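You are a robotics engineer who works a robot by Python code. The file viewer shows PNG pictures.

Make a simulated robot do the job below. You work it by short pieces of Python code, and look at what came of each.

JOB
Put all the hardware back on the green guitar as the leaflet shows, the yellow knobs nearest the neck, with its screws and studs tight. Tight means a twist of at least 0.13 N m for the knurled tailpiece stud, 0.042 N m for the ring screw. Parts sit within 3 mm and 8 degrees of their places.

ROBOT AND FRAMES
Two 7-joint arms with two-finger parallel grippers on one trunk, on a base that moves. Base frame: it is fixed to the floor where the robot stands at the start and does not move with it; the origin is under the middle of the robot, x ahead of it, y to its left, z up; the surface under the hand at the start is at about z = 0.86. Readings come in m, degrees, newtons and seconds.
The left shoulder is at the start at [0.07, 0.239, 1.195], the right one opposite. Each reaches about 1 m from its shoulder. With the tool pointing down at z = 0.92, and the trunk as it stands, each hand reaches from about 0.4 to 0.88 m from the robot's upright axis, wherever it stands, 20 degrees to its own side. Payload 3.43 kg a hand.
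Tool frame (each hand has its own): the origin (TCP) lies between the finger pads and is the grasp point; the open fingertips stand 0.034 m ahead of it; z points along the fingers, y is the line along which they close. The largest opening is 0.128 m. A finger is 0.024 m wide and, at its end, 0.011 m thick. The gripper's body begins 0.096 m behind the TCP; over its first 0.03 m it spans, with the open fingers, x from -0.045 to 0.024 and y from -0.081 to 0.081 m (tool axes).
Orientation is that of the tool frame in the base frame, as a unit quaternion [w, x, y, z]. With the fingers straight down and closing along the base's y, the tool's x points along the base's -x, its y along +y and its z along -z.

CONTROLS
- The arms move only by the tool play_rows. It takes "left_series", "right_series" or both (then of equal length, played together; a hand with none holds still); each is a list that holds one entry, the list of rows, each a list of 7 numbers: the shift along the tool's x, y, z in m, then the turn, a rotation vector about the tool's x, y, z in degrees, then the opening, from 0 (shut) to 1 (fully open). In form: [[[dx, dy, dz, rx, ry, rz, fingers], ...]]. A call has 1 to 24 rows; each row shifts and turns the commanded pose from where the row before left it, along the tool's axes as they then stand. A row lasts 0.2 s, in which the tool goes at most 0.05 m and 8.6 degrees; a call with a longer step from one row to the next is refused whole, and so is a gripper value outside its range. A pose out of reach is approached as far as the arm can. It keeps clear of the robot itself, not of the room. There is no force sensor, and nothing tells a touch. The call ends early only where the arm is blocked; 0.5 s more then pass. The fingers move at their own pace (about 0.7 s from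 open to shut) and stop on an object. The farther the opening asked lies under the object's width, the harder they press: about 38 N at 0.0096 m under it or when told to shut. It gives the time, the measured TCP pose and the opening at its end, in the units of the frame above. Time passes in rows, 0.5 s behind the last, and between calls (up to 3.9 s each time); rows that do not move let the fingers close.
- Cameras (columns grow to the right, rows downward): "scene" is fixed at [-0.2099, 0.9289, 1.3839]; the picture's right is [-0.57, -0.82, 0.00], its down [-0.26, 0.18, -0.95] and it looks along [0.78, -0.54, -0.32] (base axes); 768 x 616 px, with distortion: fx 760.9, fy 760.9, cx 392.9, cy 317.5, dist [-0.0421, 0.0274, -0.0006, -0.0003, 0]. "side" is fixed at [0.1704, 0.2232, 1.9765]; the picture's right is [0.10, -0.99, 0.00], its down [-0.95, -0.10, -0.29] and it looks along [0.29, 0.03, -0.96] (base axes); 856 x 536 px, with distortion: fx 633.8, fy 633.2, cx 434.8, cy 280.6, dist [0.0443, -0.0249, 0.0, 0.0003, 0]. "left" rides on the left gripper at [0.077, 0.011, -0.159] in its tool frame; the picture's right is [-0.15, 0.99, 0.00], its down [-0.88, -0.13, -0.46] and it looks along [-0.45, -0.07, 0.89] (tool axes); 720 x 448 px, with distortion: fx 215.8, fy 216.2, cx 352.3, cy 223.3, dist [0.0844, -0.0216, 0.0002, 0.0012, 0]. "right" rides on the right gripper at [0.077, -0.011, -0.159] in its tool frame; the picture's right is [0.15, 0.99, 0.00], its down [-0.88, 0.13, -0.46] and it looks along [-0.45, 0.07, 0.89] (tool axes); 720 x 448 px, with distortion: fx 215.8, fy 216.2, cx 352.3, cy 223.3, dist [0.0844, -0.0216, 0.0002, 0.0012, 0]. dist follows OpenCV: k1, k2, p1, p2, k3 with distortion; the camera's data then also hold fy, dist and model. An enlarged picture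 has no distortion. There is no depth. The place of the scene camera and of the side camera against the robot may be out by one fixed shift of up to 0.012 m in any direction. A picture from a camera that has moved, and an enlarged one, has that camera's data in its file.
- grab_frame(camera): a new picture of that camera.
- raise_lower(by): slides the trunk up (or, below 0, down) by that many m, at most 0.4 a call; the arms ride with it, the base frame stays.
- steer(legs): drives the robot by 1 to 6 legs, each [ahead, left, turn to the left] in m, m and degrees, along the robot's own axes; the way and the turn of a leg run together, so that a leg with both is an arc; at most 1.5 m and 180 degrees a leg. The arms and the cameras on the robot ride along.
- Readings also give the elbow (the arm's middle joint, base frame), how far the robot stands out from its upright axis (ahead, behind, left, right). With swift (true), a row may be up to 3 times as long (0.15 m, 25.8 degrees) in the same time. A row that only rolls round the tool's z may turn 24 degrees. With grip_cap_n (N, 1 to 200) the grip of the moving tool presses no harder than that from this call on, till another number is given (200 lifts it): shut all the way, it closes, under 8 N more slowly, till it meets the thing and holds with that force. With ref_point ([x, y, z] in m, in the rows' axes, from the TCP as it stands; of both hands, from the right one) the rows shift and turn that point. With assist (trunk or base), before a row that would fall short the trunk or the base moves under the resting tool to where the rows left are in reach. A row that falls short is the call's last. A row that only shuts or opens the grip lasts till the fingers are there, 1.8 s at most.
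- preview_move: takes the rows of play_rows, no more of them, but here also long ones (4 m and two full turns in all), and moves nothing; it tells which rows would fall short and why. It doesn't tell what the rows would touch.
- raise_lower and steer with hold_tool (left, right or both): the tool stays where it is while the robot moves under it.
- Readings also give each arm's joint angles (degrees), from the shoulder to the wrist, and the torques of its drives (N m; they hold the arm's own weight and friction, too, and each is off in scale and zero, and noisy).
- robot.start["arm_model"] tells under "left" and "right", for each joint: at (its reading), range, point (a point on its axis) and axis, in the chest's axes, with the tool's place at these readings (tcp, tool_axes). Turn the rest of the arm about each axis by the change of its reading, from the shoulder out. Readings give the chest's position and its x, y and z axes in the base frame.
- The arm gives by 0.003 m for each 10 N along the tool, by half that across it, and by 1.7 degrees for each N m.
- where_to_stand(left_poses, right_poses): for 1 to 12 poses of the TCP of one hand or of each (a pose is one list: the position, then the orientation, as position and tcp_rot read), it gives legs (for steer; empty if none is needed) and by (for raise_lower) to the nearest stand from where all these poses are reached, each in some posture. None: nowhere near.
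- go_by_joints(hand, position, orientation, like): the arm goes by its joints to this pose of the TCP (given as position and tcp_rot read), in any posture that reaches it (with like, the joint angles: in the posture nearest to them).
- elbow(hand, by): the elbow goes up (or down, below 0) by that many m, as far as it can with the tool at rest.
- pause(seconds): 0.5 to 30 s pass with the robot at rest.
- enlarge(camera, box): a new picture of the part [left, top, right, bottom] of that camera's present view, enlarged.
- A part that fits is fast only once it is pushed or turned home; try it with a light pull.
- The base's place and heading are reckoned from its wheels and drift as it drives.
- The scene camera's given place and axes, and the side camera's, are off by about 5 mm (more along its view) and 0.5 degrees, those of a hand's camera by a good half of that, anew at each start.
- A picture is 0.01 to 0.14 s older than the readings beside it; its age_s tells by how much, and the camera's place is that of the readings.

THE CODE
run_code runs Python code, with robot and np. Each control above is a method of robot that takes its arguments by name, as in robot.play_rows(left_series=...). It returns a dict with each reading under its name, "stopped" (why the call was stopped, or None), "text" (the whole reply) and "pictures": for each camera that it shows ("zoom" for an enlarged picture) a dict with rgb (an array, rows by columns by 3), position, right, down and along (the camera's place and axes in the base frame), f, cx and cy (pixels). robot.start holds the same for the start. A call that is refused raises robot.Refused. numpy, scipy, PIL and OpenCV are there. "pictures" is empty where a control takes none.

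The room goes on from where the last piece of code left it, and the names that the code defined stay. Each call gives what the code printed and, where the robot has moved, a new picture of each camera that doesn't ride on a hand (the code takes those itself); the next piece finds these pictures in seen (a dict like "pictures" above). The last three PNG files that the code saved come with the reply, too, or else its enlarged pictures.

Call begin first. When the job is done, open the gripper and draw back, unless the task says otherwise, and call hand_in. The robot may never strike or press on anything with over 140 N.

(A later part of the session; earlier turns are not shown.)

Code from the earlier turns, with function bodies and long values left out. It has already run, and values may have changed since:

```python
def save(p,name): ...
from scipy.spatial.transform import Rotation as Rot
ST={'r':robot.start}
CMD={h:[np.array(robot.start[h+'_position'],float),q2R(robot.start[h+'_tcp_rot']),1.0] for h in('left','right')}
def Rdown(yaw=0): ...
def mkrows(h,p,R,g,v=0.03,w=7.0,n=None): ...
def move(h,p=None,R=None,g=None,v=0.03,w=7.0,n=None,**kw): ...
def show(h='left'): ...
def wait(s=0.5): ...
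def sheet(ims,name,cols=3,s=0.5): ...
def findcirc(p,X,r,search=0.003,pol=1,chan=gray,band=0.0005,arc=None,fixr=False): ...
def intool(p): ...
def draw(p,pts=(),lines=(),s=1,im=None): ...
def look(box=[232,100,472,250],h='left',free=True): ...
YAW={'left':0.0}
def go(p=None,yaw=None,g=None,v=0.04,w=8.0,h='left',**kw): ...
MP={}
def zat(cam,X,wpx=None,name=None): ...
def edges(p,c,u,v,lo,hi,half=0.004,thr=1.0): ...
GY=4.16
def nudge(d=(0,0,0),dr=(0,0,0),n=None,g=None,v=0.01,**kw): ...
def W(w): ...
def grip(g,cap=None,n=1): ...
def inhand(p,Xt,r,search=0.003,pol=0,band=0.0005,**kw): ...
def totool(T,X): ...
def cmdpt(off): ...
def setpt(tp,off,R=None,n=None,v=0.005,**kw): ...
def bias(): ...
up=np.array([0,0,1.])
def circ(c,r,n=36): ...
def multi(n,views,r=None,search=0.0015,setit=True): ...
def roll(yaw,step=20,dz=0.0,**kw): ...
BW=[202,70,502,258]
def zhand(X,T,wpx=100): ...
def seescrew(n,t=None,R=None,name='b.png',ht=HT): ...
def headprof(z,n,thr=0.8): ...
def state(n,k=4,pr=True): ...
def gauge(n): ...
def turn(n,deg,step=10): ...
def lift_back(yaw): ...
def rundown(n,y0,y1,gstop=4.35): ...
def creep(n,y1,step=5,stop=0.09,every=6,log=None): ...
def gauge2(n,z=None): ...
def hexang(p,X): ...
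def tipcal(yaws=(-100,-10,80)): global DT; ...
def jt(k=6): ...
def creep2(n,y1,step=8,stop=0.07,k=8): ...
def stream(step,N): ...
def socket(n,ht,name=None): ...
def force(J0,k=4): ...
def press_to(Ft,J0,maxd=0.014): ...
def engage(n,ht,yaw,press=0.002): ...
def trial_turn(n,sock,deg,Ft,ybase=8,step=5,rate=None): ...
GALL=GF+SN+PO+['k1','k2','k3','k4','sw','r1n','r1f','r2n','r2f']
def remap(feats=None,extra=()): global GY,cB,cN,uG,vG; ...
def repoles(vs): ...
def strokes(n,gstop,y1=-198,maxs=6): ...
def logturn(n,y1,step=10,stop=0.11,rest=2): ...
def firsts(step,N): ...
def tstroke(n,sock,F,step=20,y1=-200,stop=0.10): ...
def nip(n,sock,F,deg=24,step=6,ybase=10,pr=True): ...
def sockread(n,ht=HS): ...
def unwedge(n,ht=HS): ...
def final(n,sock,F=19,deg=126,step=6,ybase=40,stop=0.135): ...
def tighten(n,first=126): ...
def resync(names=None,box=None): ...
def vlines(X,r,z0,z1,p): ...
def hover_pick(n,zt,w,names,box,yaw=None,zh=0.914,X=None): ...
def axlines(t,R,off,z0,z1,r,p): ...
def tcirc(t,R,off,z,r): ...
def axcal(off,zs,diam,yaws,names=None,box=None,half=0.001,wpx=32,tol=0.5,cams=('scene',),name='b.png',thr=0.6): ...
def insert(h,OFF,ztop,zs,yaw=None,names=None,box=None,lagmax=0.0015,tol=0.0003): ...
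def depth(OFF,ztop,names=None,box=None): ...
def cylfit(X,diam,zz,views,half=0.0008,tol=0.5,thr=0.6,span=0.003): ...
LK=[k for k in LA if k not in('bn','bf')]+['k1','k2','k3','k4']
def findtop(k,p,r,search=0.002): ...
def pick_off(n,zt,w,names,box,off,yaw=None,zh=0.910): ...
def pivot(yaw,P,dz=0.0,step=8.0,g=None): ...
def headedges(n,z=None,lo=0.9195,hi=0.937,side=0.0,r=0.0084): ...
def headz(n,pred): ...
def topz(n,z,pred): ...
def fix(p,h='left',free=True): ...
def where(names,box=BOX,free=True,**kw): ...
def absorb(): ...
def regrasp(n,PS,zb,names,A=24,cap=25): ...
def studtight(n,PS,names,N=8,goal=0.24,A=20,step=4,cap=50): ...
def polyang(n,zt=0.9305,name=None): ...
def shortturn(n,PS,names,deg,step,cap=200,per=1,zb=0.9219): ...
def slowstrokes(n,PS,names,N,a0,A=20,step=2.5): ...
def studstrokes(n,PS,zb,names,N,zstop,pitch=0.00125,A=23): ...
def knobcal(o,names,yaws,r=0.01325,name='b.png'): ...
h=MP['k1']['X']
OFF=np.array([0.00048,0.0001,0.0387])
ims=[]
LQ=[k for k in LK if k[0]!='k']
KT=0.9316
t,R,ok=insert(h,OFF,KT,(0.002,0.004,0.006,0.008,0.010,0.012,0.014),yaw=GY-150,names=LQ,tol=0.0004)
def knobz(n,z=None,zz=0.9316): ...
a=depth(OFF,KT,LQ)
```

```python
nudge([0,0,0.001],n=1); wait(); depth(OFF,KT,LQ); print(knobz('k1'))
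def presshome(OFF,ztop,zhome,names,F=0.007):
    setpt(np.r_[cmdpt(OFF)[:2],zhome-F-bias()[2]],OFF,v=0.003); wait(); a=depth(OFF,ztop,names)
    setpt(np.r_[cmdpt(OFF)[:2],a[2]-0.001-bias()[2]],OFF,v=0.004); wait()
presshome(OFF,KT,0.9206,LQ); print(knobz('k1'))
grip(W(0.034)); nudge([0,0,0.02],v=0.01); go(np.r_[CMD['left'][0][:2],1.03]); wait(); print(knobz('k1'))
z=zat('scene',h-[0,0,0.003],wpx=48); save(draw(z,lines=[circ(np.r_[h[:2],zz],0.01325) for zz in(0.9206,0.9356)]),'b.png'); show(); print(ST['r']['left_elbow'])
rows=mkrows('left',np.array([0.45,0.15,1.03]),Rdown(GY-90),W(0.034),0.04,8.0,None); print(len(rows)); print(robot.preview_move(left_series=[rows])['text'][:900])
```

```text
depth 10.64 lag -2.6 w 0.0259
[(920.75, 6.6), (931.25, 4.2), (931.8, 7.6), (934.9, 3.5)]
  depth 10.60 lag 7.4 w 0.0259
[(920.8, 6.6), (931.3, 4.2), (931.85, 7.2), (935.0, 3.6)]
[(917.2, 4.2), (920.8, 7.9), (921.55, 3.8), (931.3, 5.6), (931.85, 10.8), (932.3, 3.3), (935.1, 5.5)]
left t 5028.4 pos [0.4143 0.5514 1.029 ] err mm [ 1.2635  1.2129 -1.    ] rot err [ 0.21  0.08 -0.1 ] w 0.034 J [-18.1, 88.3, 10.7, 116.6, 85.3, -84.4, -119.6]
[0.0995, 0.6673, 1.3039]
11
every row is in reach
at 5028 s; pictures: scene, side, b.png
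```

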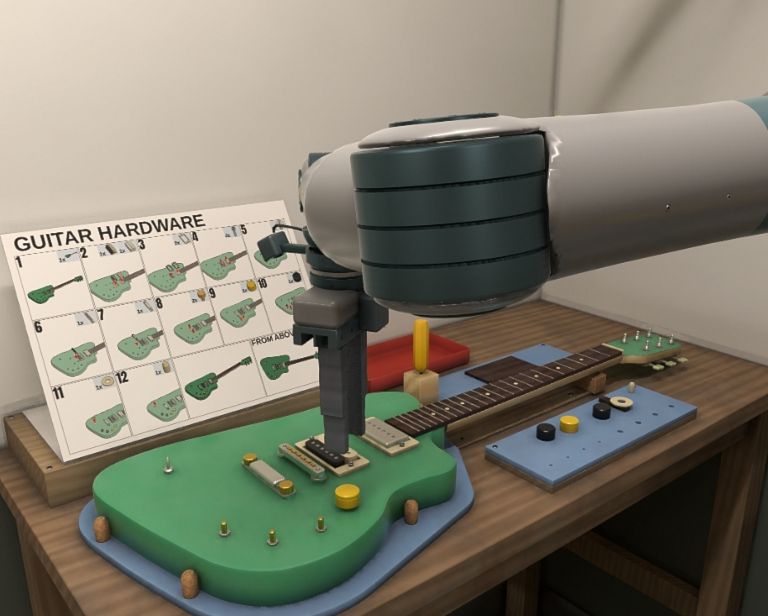

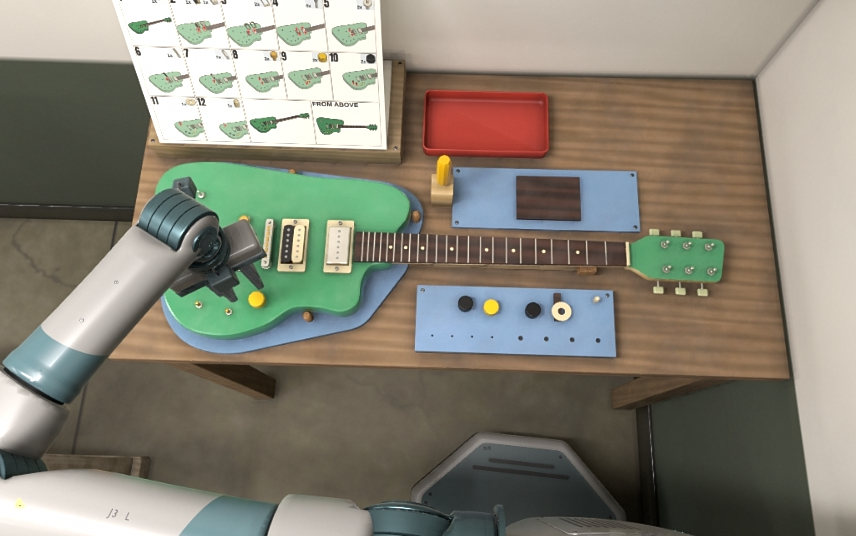

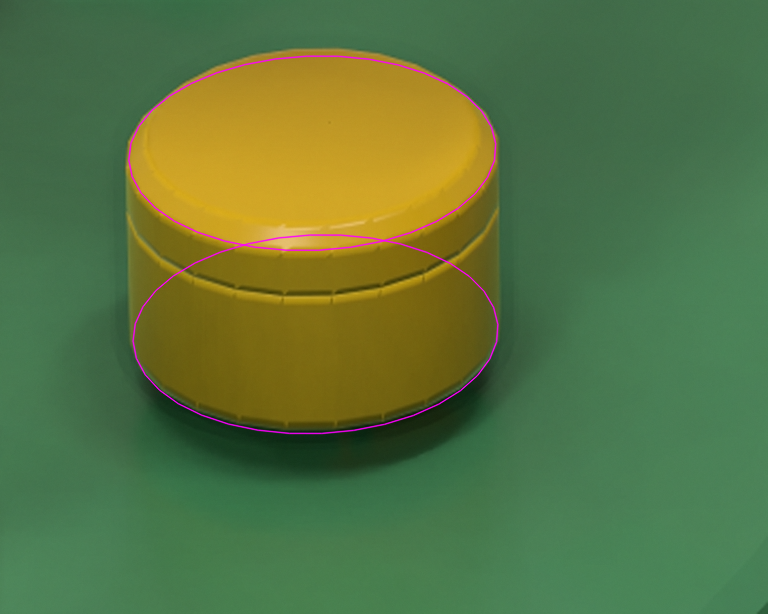

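```python
def quat(R): q=Rot.from_matrix(R).as_quat(); return [float(q[3]),float(q[0]),float(q[1]),float(q[2])]
def repost(p=(0.47,0.52,1.10),yaw=None):
    yaw=GY-90 if yaw is None else yaw
    go(np.r_[CMD['left'][0][:2],1.10],yaw); J=ST['r']['left_joint angles']
    if J[0]>60: go(p); return
    ST['r']=robot.go_by_joints(hand='left',position=[float(x) for x in p],orientation=quat(Rdown(yaw)),like=[95,80,-100,110,90,-85,-55])
    print(ST['r']['stopped'],J,'->',ST['r']['left_joint angles'],ST['r']['left_elbow'])
    c=list(CMD['left']); c[0]=np.array(p,float); c[1]=Rdown(yaw); CMD['left']=type(CMD['left'])(c); YAW['left']=yaw; wait(); show()
repost(); resync(); move('left',R=Rdown(YAW['left']))
```

```text
None [-11.4, 86.9, 18.5, 117.5, 90.8, -97.8, -59.3] -> [88.5, 82.4, -84.6, 112.6, 91.4, -93.4, -55.4] [0.1601, 0.6598, 1.3118]
left t 5037.2 pos [0.4699 0.5208 1.1008] err mm [-0.1  0.8  0.8] rot err [-0.24 -0.09  0.14] w 0.034 J [88.7, 82.4, -84.5, 112.6, 91.6, -93.8, -55.4]
resync [-0.  -0.   0.4] [-0.24 -0.09  0.14]
at 5042 s; pictures: scene, side
```

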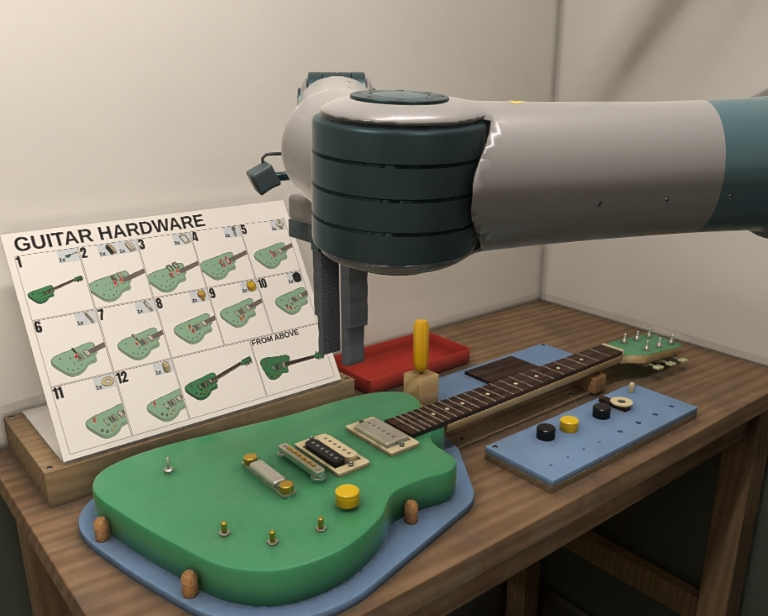

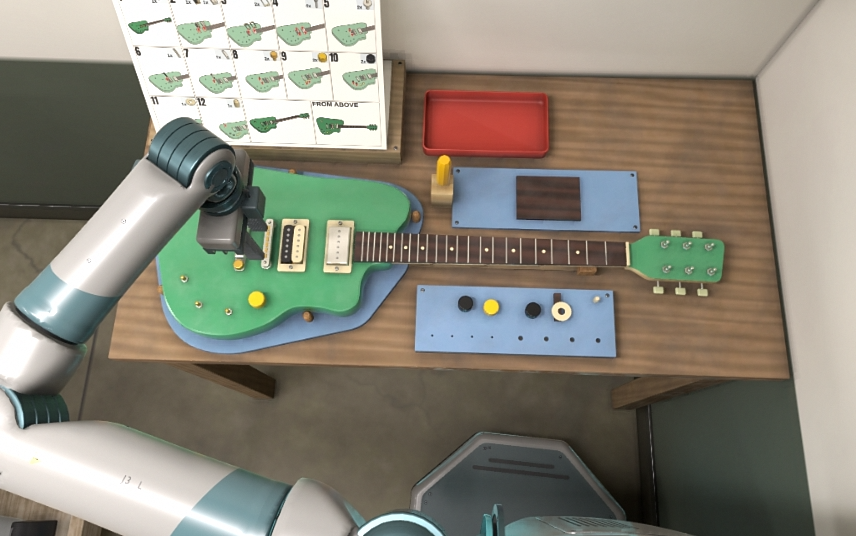

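```python
go([0.4507,0.1492,1.04],GY-90,g=W(0.036)); wait(); print(ST['r']['left_elbow'])
def fx2(X,w=40): return [zat('scene',X,wpx=w),zat('side',X,wpx=w)]
for k,b in(('Tn','bn'),('Tf','bf')):
    MP[k]=dict(X=np.r_[MP[b]['X'][:2],0.9305],r=0.00715); vs=fx2(MP[k]['X'])
    print(k,[(((d['X']-MP[k]['X'])*1e3).round(2),round(d['r']*1e3,2),round(d['q'],2)) for d in(findcirc(p,MP[k]['X'],0.00715,0.001,pol=0) for p in vs) if d])
for k,b in(('bh1','wn'),('bh2','wf')):
    MP[k]=dict(X=np.r_[MP[b]['X'][:2],0.9307],r=0.0027); vs=fx2(MP[k]['X'])
    print(k,[(((d['X']-MP[k]['X'])*1e3).round(2),round(d['r']*1e3,2),round(d['q'],2)) for d in(findcirc(p,MP[k]['X'],0.0027,0.001,pol=0) for p in vs) if d])
vs=fx2(MP['sw']['X']-[0,0,0.008])
X=cylfit(MP['sw']['X']+[0,0.001,0],0.004,0.928,vs*2,tol=0.3,span=0.0015); X2=cylfit(X,0.012,0.9185,vs*2,tol=0.5,span=0.001,half=0.0004); print(X,X2)
ims=[draw(p,lines=[circ(np.r_[X[:2],z_],r_) for z_,r_ in((0.9216,0.002),(0.9352,0.002),(0.9166,0.006),(0.9201,0.006))]) for p in vs]
sheet(ims,'c.png',cols=2,s=1)
for k in('k2','k3','k4'): cylfit(MP[k]['X'],0.006,0.928,fx2(MP[k]['X'],32)*2,tol=0.3,span=0.001)
save(zat('side',[0.48,0.6,0.92],wpx=240),'a.png')
```

```text
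[0.4196, 0.483, 1.274]
Tn [(array([-0.03, -0.07,  0.  ]), np.float64(7.26), np.float64(0.53)), (array([ 0.8, -0.2,  0. ]), np.float64(7.1), np.float64(0.43))]
Tf [(array([-0.07, -0.01,  0.  ]), np.float64(7.34), np.float64(0.68)), (array([ 0.25, -1.17,  0.  ]), np.float64(7.23), np.float64(0.42))]
bh1 [(array([0.33, 0.13, 0.  ]), np.float64(2.77), np.float64(0.83)), (array([-0.29, -0.49,  0.  ]), np.float64(2.69), np.float64(0.38))]
bh2 [(array([-0.19,  0.3 ,  0.  ]), np.float64(2.78), np.float64(0.83)), (array([0.21, 1.07, 0.  ]), np.float64(2.68), np.float64(0.42))]
  shift [0.07 0.24] res [0. 0.] dia [4. 4.]
  shift [0.01 0.02] res [-0. -0.] dia [11.6 11.6]
[0.5975 0.6875 0.928 ] [0.5975 0.6876 0.9185]
  shift [0.02 0.04] res [0. 0.] dia [5.9 5.9]
  shift [0.23 0.  ] res [0. 0. 0. 0.] dia [5.9 5.9 5.9 5.9]
  shift [ 0.86 -0.22] res [-0.  0. -0.  0.] dia [5.9 5.8 5.9 5.8]
at 5045 s; pictures: scene, side, c.png, a.png
```

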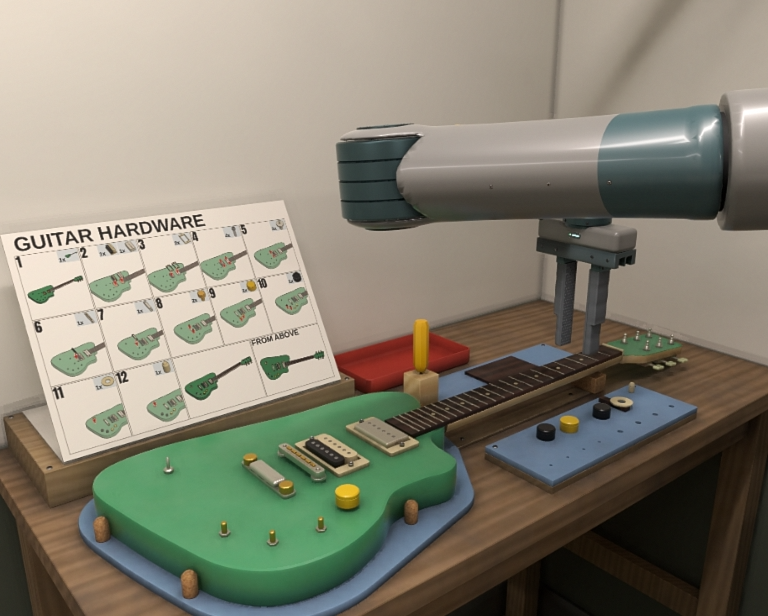

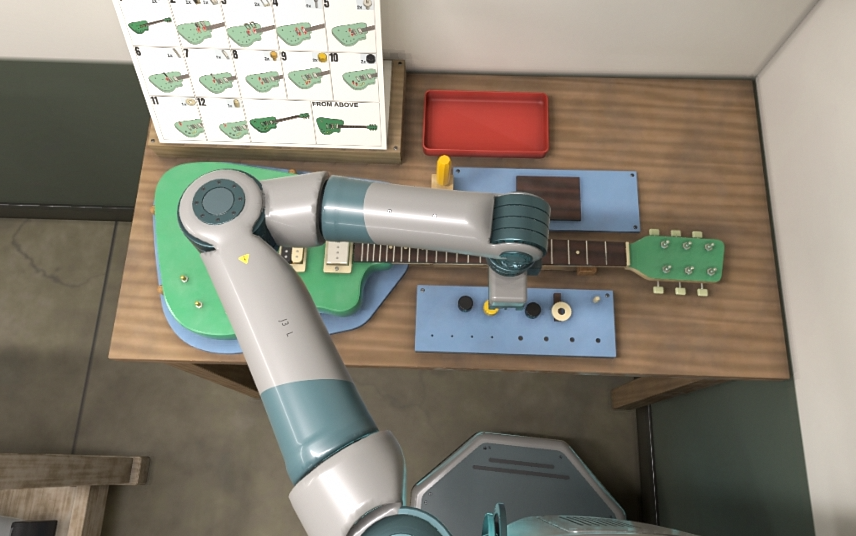

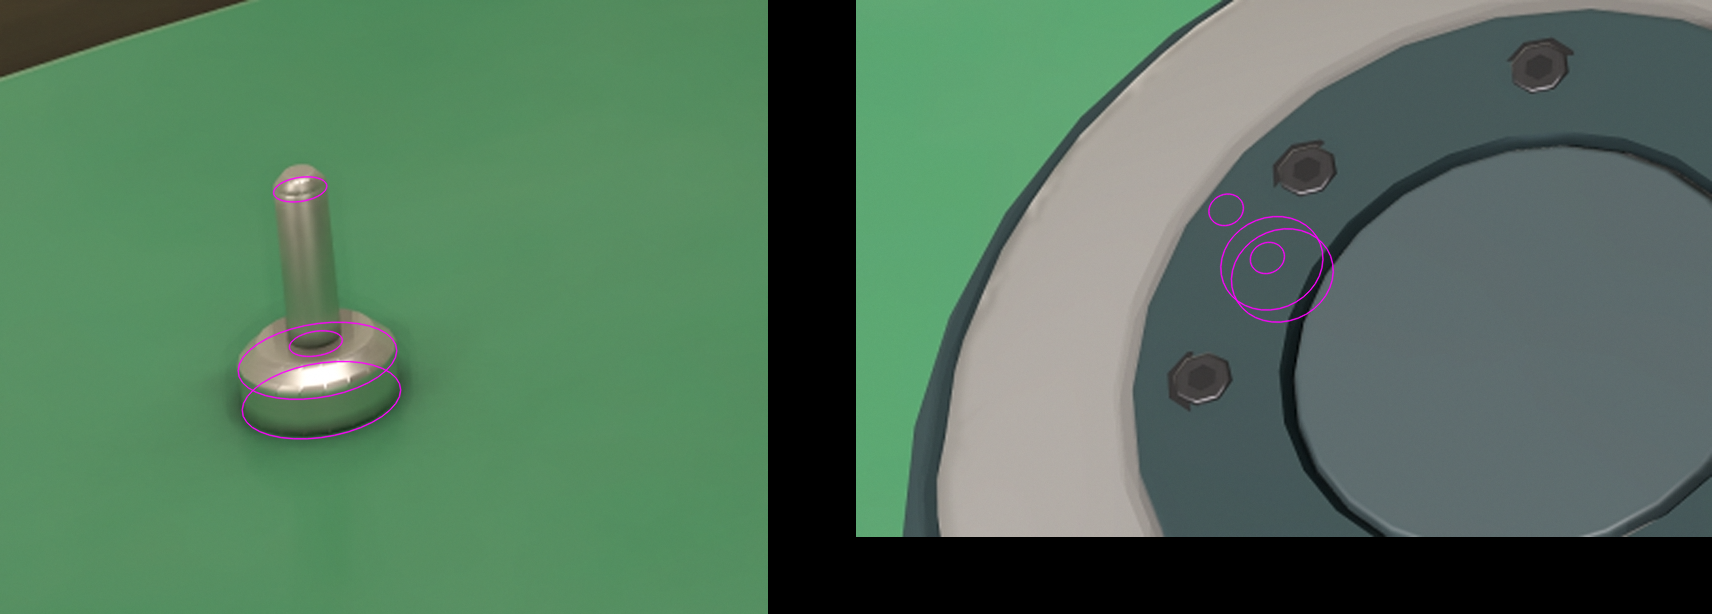

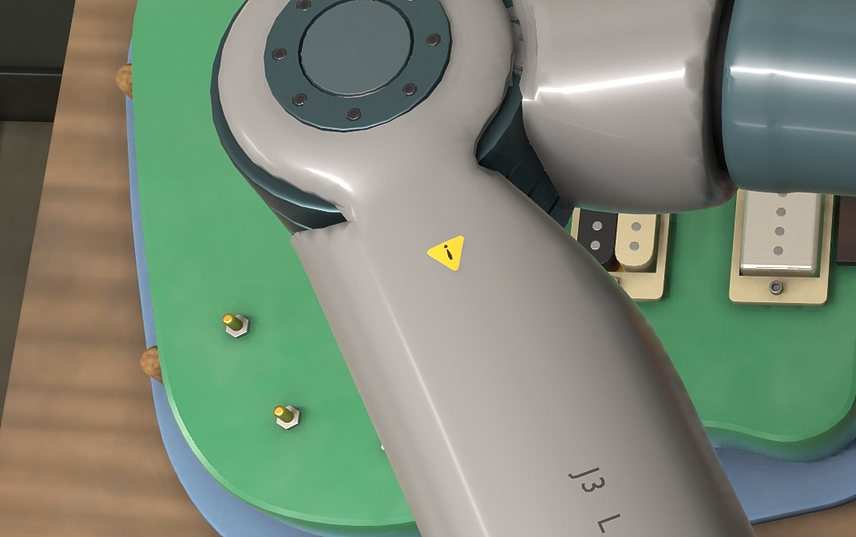

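```python
MP['sw']['X'][:2]=X[:2]
def pickknob(n,names):
    t,R=pick_off(n,0.8848,0.034,names,BW,[0,0],zh=0.905); o=totool((t,R),np.r_[MP[n]['X'][:2],0.8804]); print('bottom in tool',o*1e3,ST['p']['used'])
    print(grip(0,cap=200)); nudge([0,0,0.008],v=0.004); nudge([0,0,0.02]); go(np.r_[CMD['left'][0][:2],1.03]); o[1]=0; return o
def knobhand(o):
    q=look([312,160,392,210]); d=inhand(q,o,0.01325,search=0.0012,arc=(-60,60),fixr=True); print('in hand',(d['X']*1e3).round(2),round(d['q'],2))
    save(draw(intool(q),lines=[circ(d['X'],0.01325)]),'c.png'); return d['X']
o=pickknob('Y2',['K1','Y2','K2','h1','h2','h3','h4','hp1','hp2'])
h=MP['k2']['X']; go([0.47,0.55,1.03],GY-170); go([0.47,0.58,0.995]); wait()
t,R=where(LQ,BW,verbose=True); VV=[ST['p']]; zz={k:[zhand(MP[k]['X'],(t,R),wpx=50)] for k in('Tn','Tf','bh1','bh2')}
OFF=knobhand(o)
go([0.45,0.55,0.995],GY-120); wait(); t,R=where(LQ,BW,verbose=True)
for k in zz:
    zz[k]+=[zhand(MP[k]['X'],(t,R),wpx=50),zat('scene',MP[k]['X'],wpx=32)]; rs=[]
    for p in zz[k]:
        d=findcirc(p,MP[k]['X'],MP[k]['r'],0.001,pol=0); print(' ',k,((d['X']-MP[k]['X'])*1e3).round(2),round(d['r']*1e3,2),round(d['q'],2))
sheet([zz[k][i] for k in('Tn','bh1') for i in(0,1)],'a.png',cols=2,s=0.7); show()
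```

```text
servo 1 e [-0.3  -0.13  0.36] rot [0.1  0.04 0.01] b [-0.17  1.88 -0.7 ] 6 0.37
  servo 2 e [0.22 0.21 0.34] rot [ 0.09  0.03 -0.  ] b [-0.54  1.61 -0.87] 6 0.33
  servo 6 e [0.24 0.51 0.3 ] rot [-0.2   0.24 -0.07] b [-1.39  0.58 -2.05] 6 0.67
bottom in tool [ 0.4788  0.263  37.804 ] ['K1', 'Y2', 'h1', 'h2', 'h3', 'h4']
0.0255
0  Zc0:[-0.3  0.7]q0.92 Zc3:[-0.3  0.7]q0.93 Zc5:[-0.6  0.7]q0.74 Zb0:[-0.3  0.7]q1.00 Zb3:[-0.3  0.7]q1.00 Zb5:[-0.3  0.7]q1.00 Zc2:[-0.3  0.6]q0.92 Zb2:[-0.3  0.7]q1.00
in hand [ 0.65  0.15 37.8 ] 0.95
0  C0:[-0.2 -0.2]q0.74 C3:[-0.2 -0.1]q0.85 C5:[-0.2 -0.1]q0.85 Zc0:[-0.2  0. ]q0.86 Zc3:[-0.3  0. ]q0.88 Zc5:[-0.2  0.2]q0.88 Zb0:[-0.2 -0.1]q1.00 Zb3:[-0.2  0. ]q1.00 Zb5:[-0.2  0. ]q1.00 C2:[-0.2 -0.1]q0.68 Zc2:[-0.2 -0.1]q0.89 Zb2:[-0.2 -0. ]q1.00
  Tn [ 0.33 -0.46  0.  ] 7.07 0.47
  Tn [-0.57 -0.01  0.  ] 7.42 0.51
  Tn [-0.13  0.03  0.  ] 7.32 0.65
  Tf [-0.03  0.1   0.  ] 7.08 0.62
  Tf [-0.42 -0.19  0.  ] 7.14 0.54
  Tf [-0.05 -0.02  0.  ] 7.35 0.67
  bh1 [ 0.71 -0.27  0.  ] 2.97 0.99
  bh1 [ 0.77 -0.27  0.  ] 2.8 0.96
  bh1 [0.32 0.14 0.  ] 2.77 0.82
  bh2 [ 0.07 -0.13  0.  ] 2.76 0.82
  bh2 [ 0.05 -0.16  0.  ] 2.78 0.99
  bh2 [-0.22  0.31  0.  ] 2.77 0.75
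left t 5074.8 pos [0.4482 0.5501 0.9927] err mm [-1.8  0.1 -2.3] rot err [ 0.34  0.36 -0.03] w 0.0255 J [76.7, 85.4, -88.9, 111.3, 84.1, -79.2, -89.4]
at 5075 s; pictures: scene, side, c.png, a.png
```

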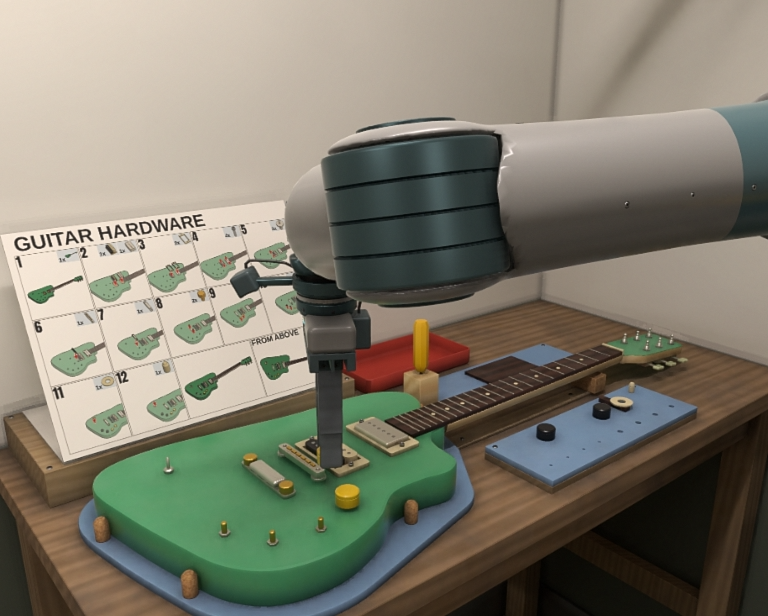

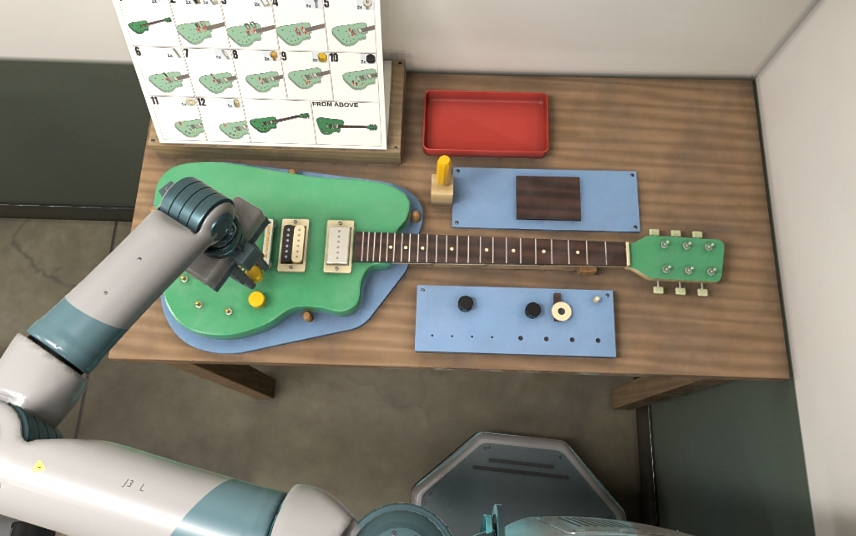

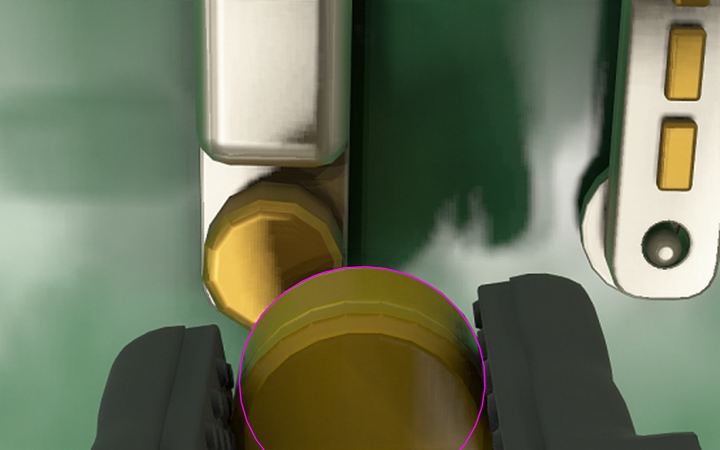

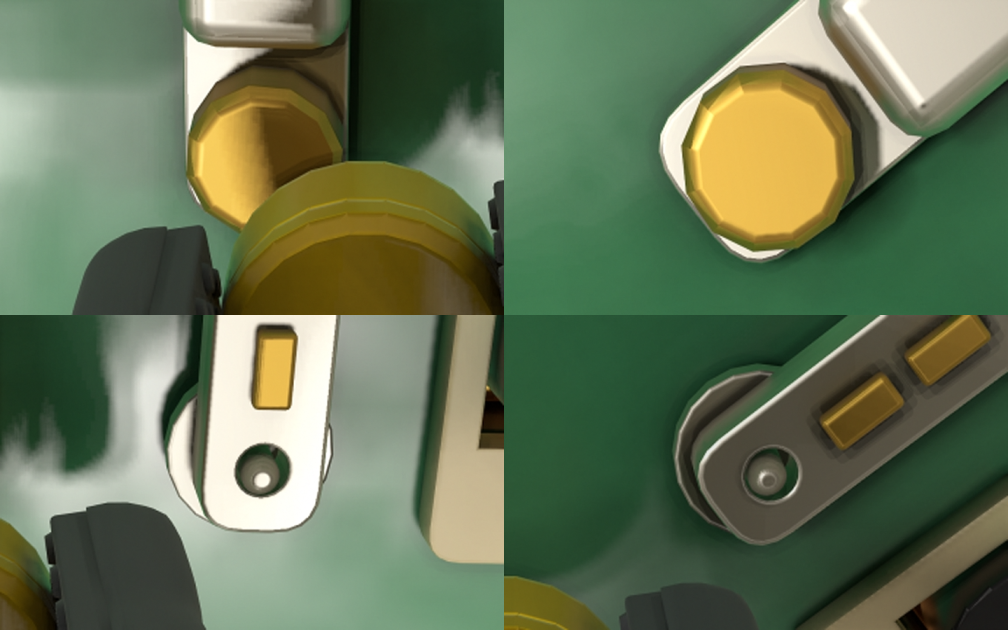

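```python
for k in('bh1','bh2'): multi(k,zz[k],r=0.0028,search=0.001); MP[k]['r']=0.0028; GALL.append(k)
def addknob(n,k): MP[n]=dict(X=np.r_[MP[k]['X'][:2],0.9359],r=0.01325,far=True); GALL.append(n)
addknob('n1','k1'); LR=LQ+['bh1','bh2','n1']
def putknob(k,OFF,yaw,names):
    h=MP[k]['X']; go([h[0],h[1],0.995],yaw); wait(); resync(); move('left',R=Rdown(YAW['left']))
    where(names,BW,verbose=True); save(draw(ST['p'],pts=[MP[m]['X'] for m in names]),'a.png')
    t,R,ok=insert(h,OFF,KT,(0.002,0.004,0.007,0.010,0.012,0.014),yaw=yaw,names=names,tol=0.0004,lagmax=0.002)
    a=t+R@OFF; print('bottom z',a[2],ST['r']['left_joint angles'])
    if a[2]>0.9225: zat('scene',h-[0,0,0.003],wpx=48,name='b.png'); return False
    presshome(OFF,KT,a[2],names,0.008); a=depth(OFF,KT,names); z0=a[2]
    setpt(np.r_[cmdpt(OFF)[:2],a[2]+0.0028-bias()[2]],OFF,v=0.002); wait(); a=depth(OFF,KT,names); held=a[2]-z0<0.0009; print('held',held)
    presshome(OFF,KT,z0,names,0.005)
    grip(W(0.034)); nudge([0,0,0.02],v=0.01); go(np.r_[CMD['left'][0][:2],1.03]); wait(); print(knobz(k))
    z=zat('scene',h-[0,0,0.003],wpx=48); save(draw(z,lines=[circ(np.r_[h[:2],zz],0.01325) for zz in(0.9206,0.9356)]),'b.png'); return held
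print(putknob('k2',OFF,GY-170,LR))
```

```text
bh1 [0.4807 0.5479 0.9305] moved [ 0.73 -0.25 -0.23] res [0.1  0.1  0.16]
bh2 [0.5544 0.5534 0.9307] moved [ 0.06 -0.15 -0.04] res [0.01 0.01]
resync [-0.9  0.2 -0.3] [ 0.34 -0.02 -0.11]
0  Zc5:[0.2 0.5]q0.89 Zb5:[0.2 0.3]q0.97 bh1:[0.2 0.4]q1.00 n1:[0.4 0.2]q0.67
  servo 3 e [-0.24  0.58  0.24] rot [-0.04  0.03 -0.37] b [ 0.71 -0.12  0.98] 4 0.34
  servo 4 e [ 0.07 -0.35  0.22] rot [-0.02  0.06  0.11] b [0.35 0.66 0.48] 3 0.57
  z cmd 0.9296 act 0.9291 dev [-0.06  0.25 -0.46] tilt [-0.33  0.07 -0.06] w 0.0255 3
  z cmd 0.9276 act 0.9278 dev [0.09 0.36 0.25] tilt [-0.42 -0.06 -0.01] w 0.0255 3
  z cmd 0.9246 act 0.9241 dev [-0.28 -0.02 -0.47] tilt [-0.25 -0.03  0.05] w 0.0255 3
  z cmd 0.9216 act 0.9219 dev [0.15 0.37 0.27] tilt [-0.24  0.06 -0.06] w 0.0255 3
  z cmd 0.9196 act 0.9198 dev [ 0.16 -0.    0.25] tilt [-0.3  -0.03 -0.01] w 0.0255 3
  z cmd 0.9176 act 0.9199 dev [0.28 0.08 2.34] tilt [-0.35 -0.16 -0.13] w 0.0255 3
  contact
bottom z 0.9199423159349952 [69.7, 93.6, -89.6, 111.7, 83.5, -70.9, -146.8]
  depth 11.82 lag 7.8 w 0.0255
  depth 11.72 lag 1.1 w 0.0255
  depth 11.12 lag -2.2 w 0.0255
held True
  depth 11.12 lag 5.6 w 0.0255
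[(917.2, 3.4), (920.8, 8.8), (921.2, 3.2), (921.55, 4.8), (931.25, 6.5), (931.85, 14.0), (932.3, 5.1), (935.0, 5.5)]
True
at 5112 s; pictures: scene, side, a.png, b.png
```

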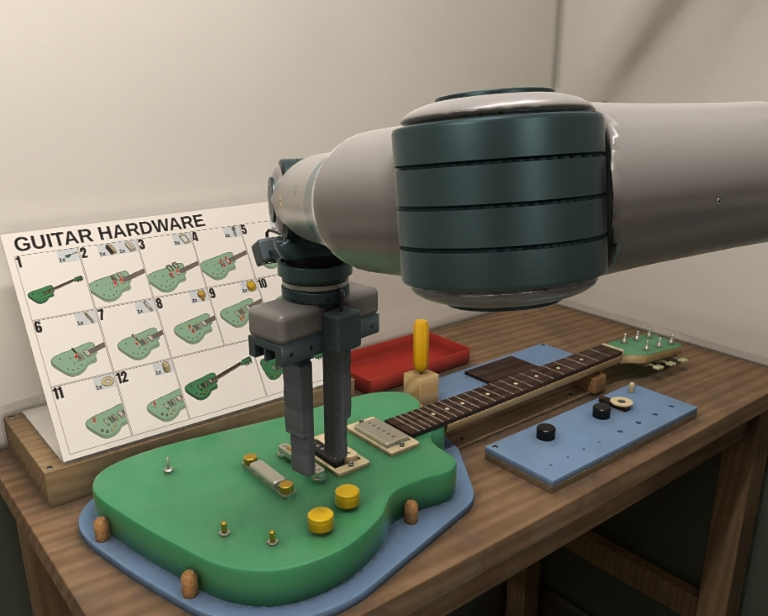

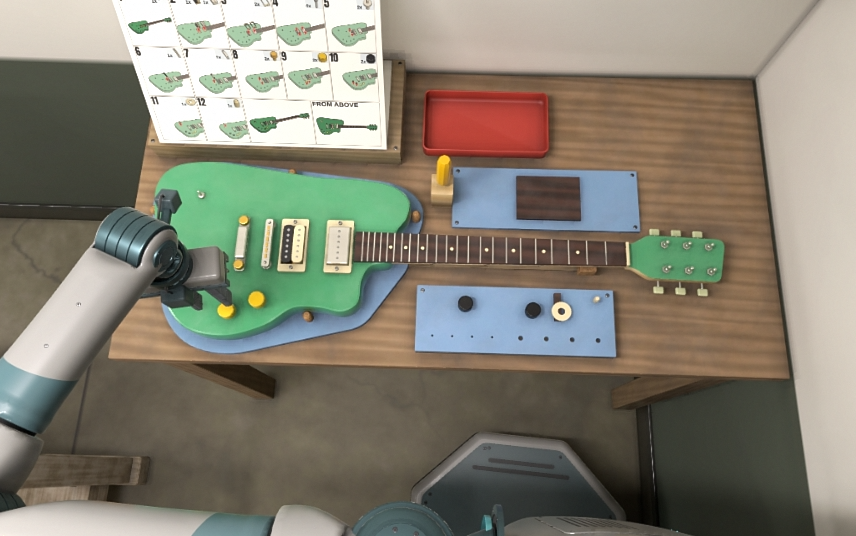

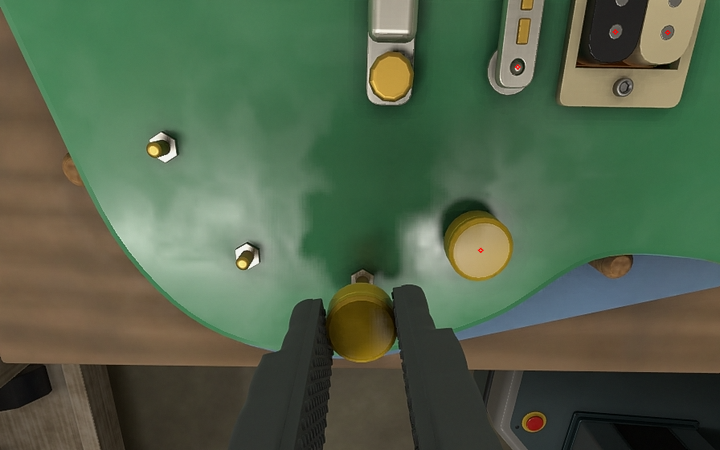

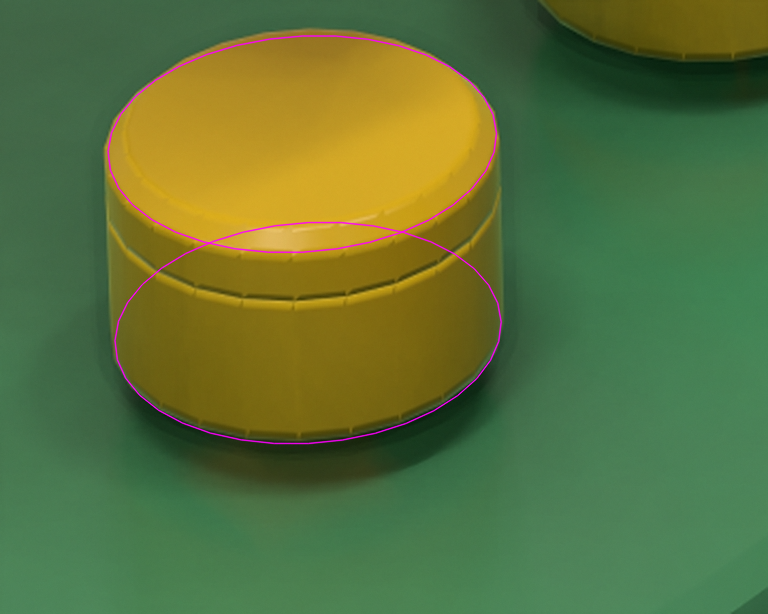

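```python
addknob('n2','k2'); repost(); resync(); move('left',R=Rdown(YAW['left']))
go([0.4527,0.1948,1.04],GY-90,g=W(0.036)); wait(); print(ST['r']['left_elbow'])
o=pickknob('K1',['K1','h1','h2','h3','h4','hp1','hp2','d3'])
go([0.45,0.55,1.03],GY-120); go([0.42,0.62,0.995],GY-180); wait(); OFF=knobhand(o); show()
LR=LQ+['bh1','bh2','n1','n2','k4']
h=MP['k3']['X']; go([h[0],h[1],0.995]); wait(); ims=[]
for yw in(GY-180,GY+110):
    roll(yw); wait(); where(LR,BW,verbose=True); ims.append(draw(ST['p'],pts=[MP[m]['X'] for m in LR])); show()
sheet(ims,'a.png',cols=2,s=1)
```

```text
resync [ 1.   0.4 -0. ] [-0.15  0.2   0.15]
[0.3836, 0.5244, 1.232]
  servo 0 e [-0.34  0.17  0.55] rot [ 0.03  0.18 -0.  ] b [ 0.34 -0.17 -0.55] 4 0.14
  servo 2 e [ 0.35 -0.12 -0.62] rot [-0.    0.21 -0.  ] b [-0.25  0.52  0.23] 4 0.21
  servo 6 e [-0.31 -0.05  0.65] rot [0.1  0.08 0.02] b [ 0.06  0.76 -0.58] 4 0.21
bottom in tool [-0.0224 -0.3166 37.4462] ['h1', 'h2', 'h3', 'd3']
0.0261
in hand [ 0.22  0.19 37.45] 0.67
left t 5149.6 pos [0.4204 0.6207 0.9952] err mm [0.4 0.7 0.2] rot err [ 0.03 -0.09 -0.03] w 0.0261 J [62.1, 91.5, -75.3, 105.5, 87.1, -77.1, -161.6]
0  bh1:[-0.6 -0.1]q1.00 n1:[-0.7 -0.4]q0.93 n2:[-0.8 -0.2]q0.85
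left t 5151.8 pos [0.3956 0.6495 0.997 ] err mm [-1.0534 -0.2191  2.    ] rot err [ 0.03 -0.09 -0.03] w 0.0261 J [60.9, 95.2, -75.9, 104.3, 88.8, -75.0, -166.4]
0  n2:[-0.5  0.8]q0.87
left t 5155.8 pos [0.3968 0.6501 0.9944] err mm [ 0.1466  0.3809 -0.6   ] rot err [-0.17 -0.27 -0.49] w 0.0261 J [58.3, 95.2, -73.4, 103.9, 89.3, -74.7, 123.0]
at 5156 s; pictures: scene, side, c.png, a.png
```

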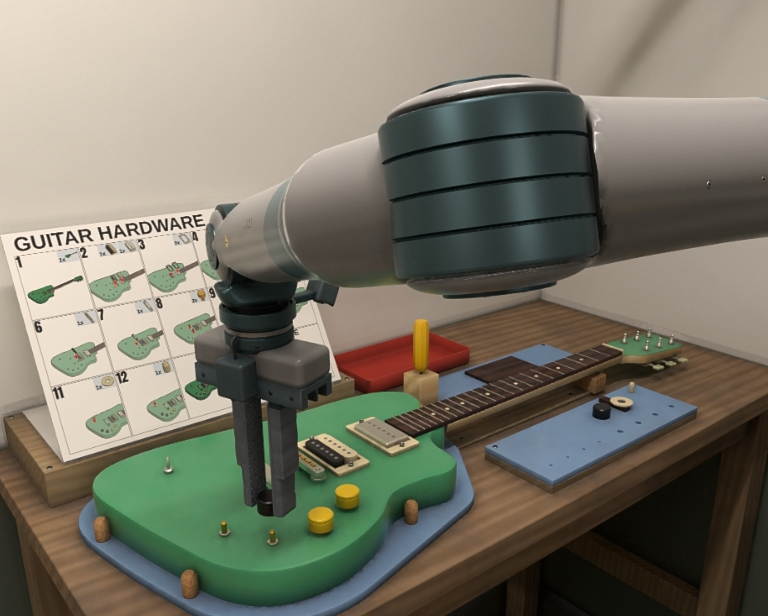

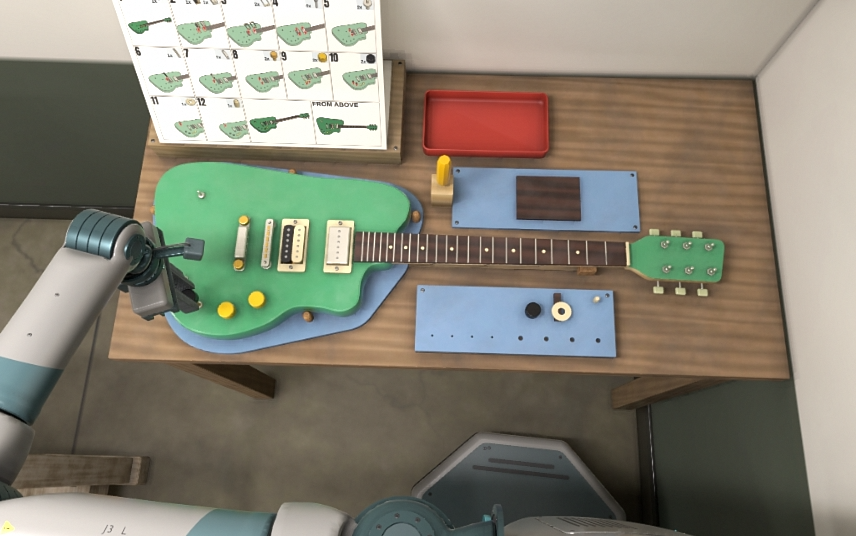

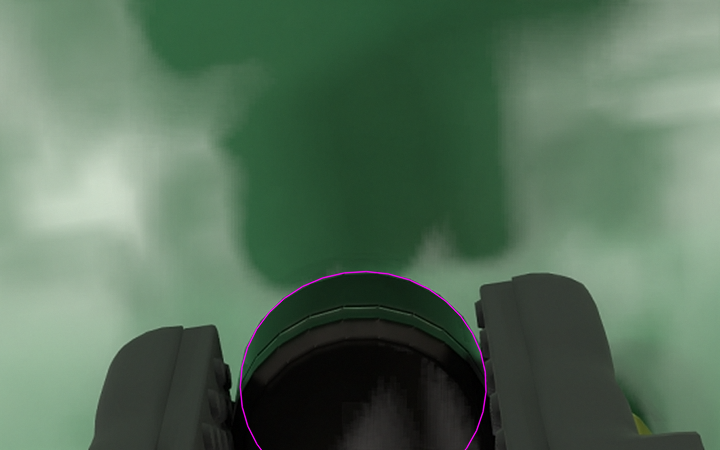

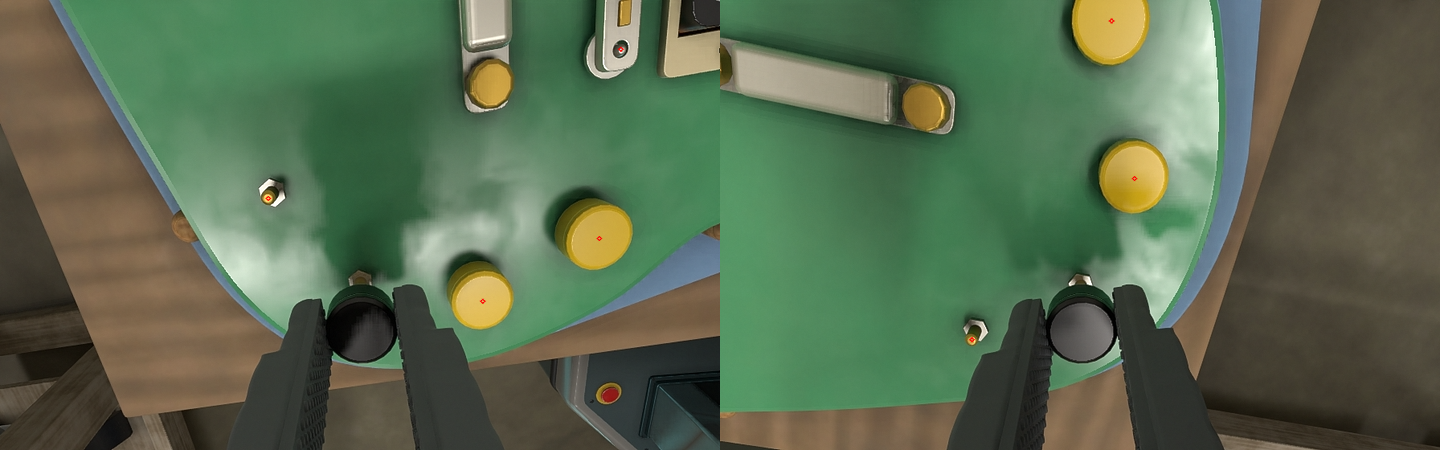

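```python
BW0=BW; BW=[182,30,522,242]
LR=LQ+['bh1','bh2','n1','n2']
print(putknob('k3',OFF,GY+138,LR))
```

```text
resync [ 0.3  1.1 -0.6] [-0.21 -0.2  -0.36]
0  n1:[-0.4 -0.9]q0.82 n2:[-0.4 -0.6]q0.83
  servo 3 e [0.59 0.01 0.33] rot [ 0.03  0.09 -0.23] b [-0.93 -0.11 -0.48] 2 0.14
  servo 3 e [-0.07 -0.07 -0.55] rot [ 0.11  0.04 -0.07] b [-0.19 -0.22  0.17] 2 0.15
  z cmd 0.9296 act 0.9299 dev [-0.22  0.61  0.27] tilt [0.05 0.3  0.45] w 0.0261 2
  z cmd 0.9276 act 0.9282 dev [-0.32 -0.06  0.64] tilt [0.14 0.21 0.41] w 0.0261 2
  z cmd 0.9246 act 0.9247 dev [0.   0.09 0.14] tilt [0.13 0.24 0.44] w 0.0261 2
  z cmd 0.9216 act 0.9222 dev [0.36 0.2  0.64] tilt [0.07 0.29 0.35] w 0.0261 2
  z cmd 0.9196 act 0.9195 dev [-0.11 -0.4  -0.11] tilt [0.13 0.17 0.51] w 0.0261 2
  z cmd 0.9176 act 0.9200 dev [-0.28 -0.08  2.36] tilt [0.17 0.19 0.52] w 0.0261 2
  contact
bottom z 0.9199622841200168 [54.0, 93.8, -74.5, 102.7, 87.6, -69.4, 152.0]
  depth 11.60 lag 8.0 w 0.0261
  depth 11.53 lag 1.1 w 0.0261
  depth 11.54 lag -2.8 w 0.0261
held True
  depth 11.61 lag 4.9 w 0.0261
[(917.25, 3.6), (920.85, 5.0), (921.35, 4.6), (931.8, 4.5), (932.25, 3.4)]
True
at 5189 s; pictures: scene, side, a.png, b.png
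```

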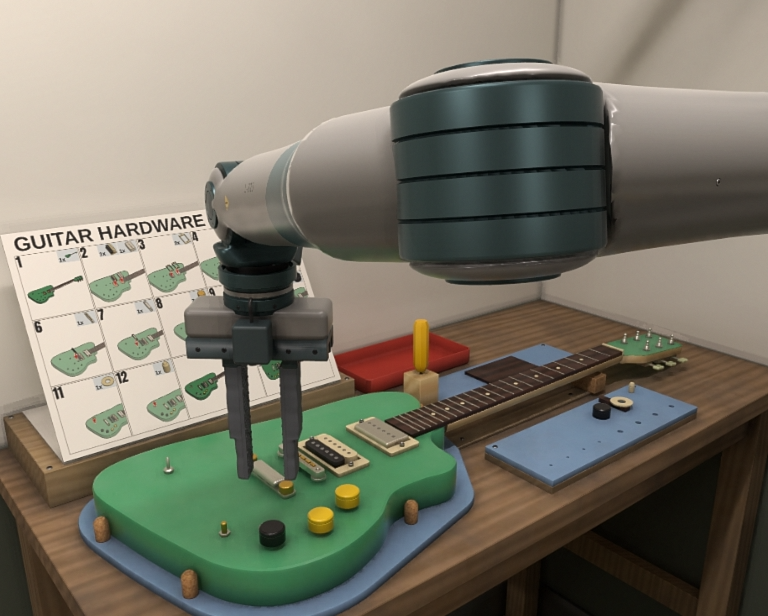

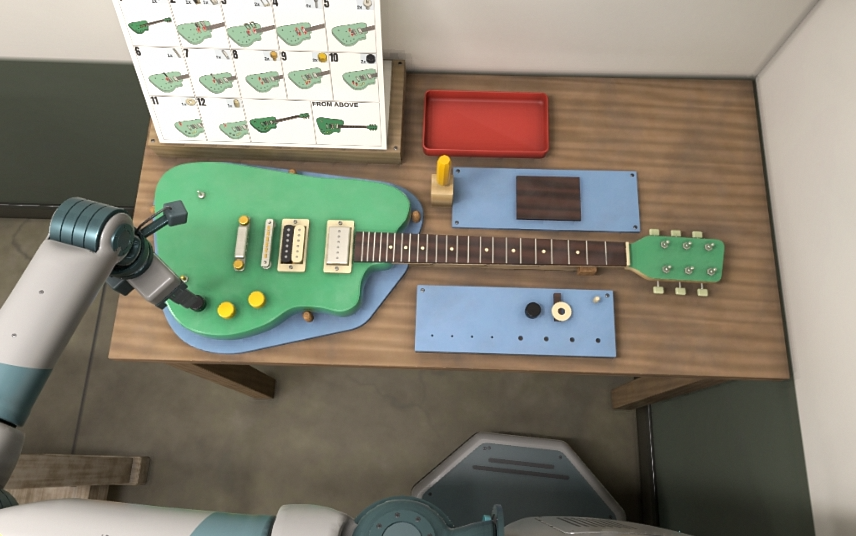

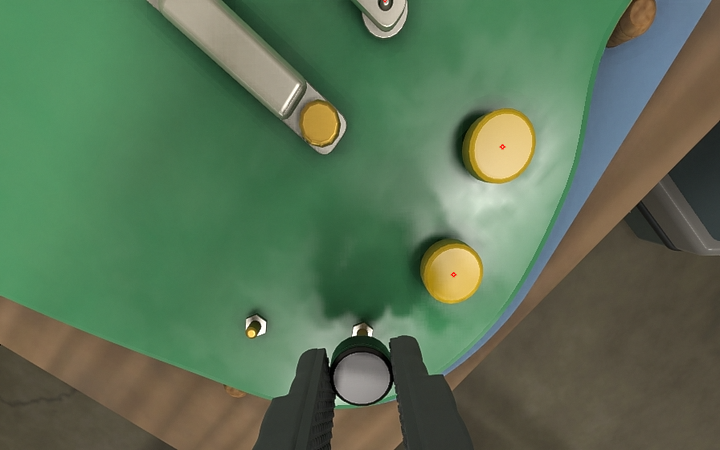

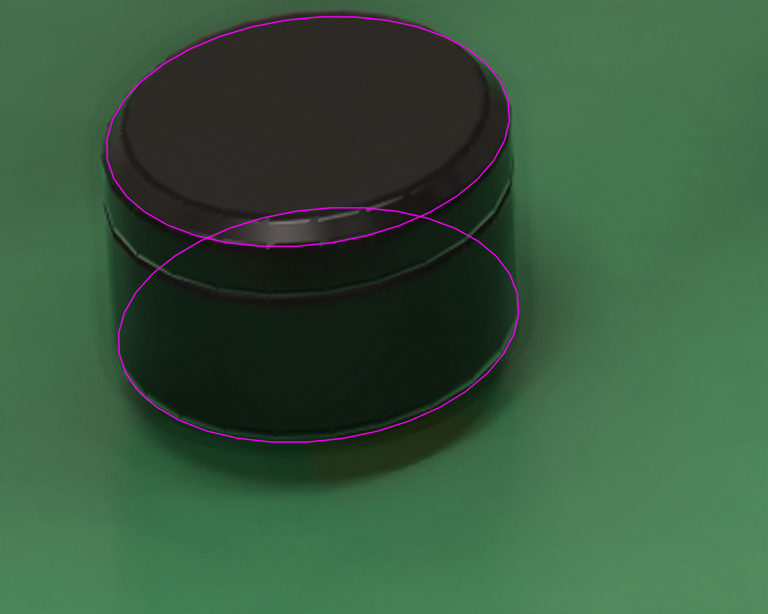

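```python
addknob('n3','k3'); LR=LQ+['bh1','bh2','n1','n2','n3']; VS=[]
for p,yw in(([0.54,0.64,1.0],GY+110),([0.58,0.65,1.0],GY+60),([0.57,0.63,1.0],GY-10)):
    go(p,yw,g=W(0.09)); wait(); T=where(LR,BW,verbose=True); VS.append(zhand(MP['sw']['X']-[0,0,0.004],T,wpx=50))
vs=VS+[zat('scene',MP['sw']['X']-[0,0,0.004],wpx=40)]
X=cylfit(MP['sw']['X'],0.004,0.930,vs,tol=0.35,span=0.0015); X2=cylfit(X,0.0118,0.9185,vs,tol=0.5,span=0.001,half=0.0004); print(X,X2)
sheet([draw(p,lines=[circ(np.r_[X[:2],z_],r_) for z_,r_ in((0.9216,0.002),(0.9352,0.002),(0.9166,0.006),(0.9201,0.006))]) for p in vs],'a.png',cols=2,s=0.9)
go(np.r_[CMD['left'][0][:2],1.04],g=W(0.036)); repost(); resync(); move('left',R=Rdown(YAW['left']))
go([0.453,0.0759,1.04],GY-90,g=W(0.036)); wait(); print(ST['r']['left_elbow'])
```

```text
0  Zc5:[0.3 0.4]q0.64 Zb0:[0.4 0.4]q1.00 Zb3:[0.4 0.3]q1.00 Zb5:[0.4 0.3]q1.00 Zb2:[0.4 0.4]q1.00 bh1:[0.3 0.5]q1.00 bh2:[0.4 0.7]q1.00 n2:[0.4 0.2]q0.95
0  Zb0:[-0.1 -0. ]q1.00 bh2:[-0.1  0.3]q1.00
0  Zc0:[ 0.6 -0. ]q0.93 Zc3:[ 0.5 -0. ]q0.82 Zc5:[0.5 0.1]q0.69 Zb0:[ 0.5 -0.1]q0.93 Zb3:[ 0.5 -0.1]q0.96 Zb5:[ 0.5 -0.1]q0.96 Zc2:[ 0.6 -0.2]q0.74 Zb2:[ 0.5 -0. ]q1.00 bh1:[0.4 0.1]q0.92 bh2:[0.5 0.3]q1.00
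  shift [ 1.18 -0.46] res [ 0.01 -0.29  0.17 -0.05] dia [3.8 3.7 4.  4. ]
  shift [-0.87 -0.08] res [-0. -0.] dia [11.9 11.6]
[0.5987 0.6871 0.93  ] [0.5978 0.687  0.9185]
resync [ 0.3 -1.   0. ] [0.22 0.13 0.18]
[0.4582, 0.4101, 1.2323]
at 5210 s; pictures: scene, side, a.png
```

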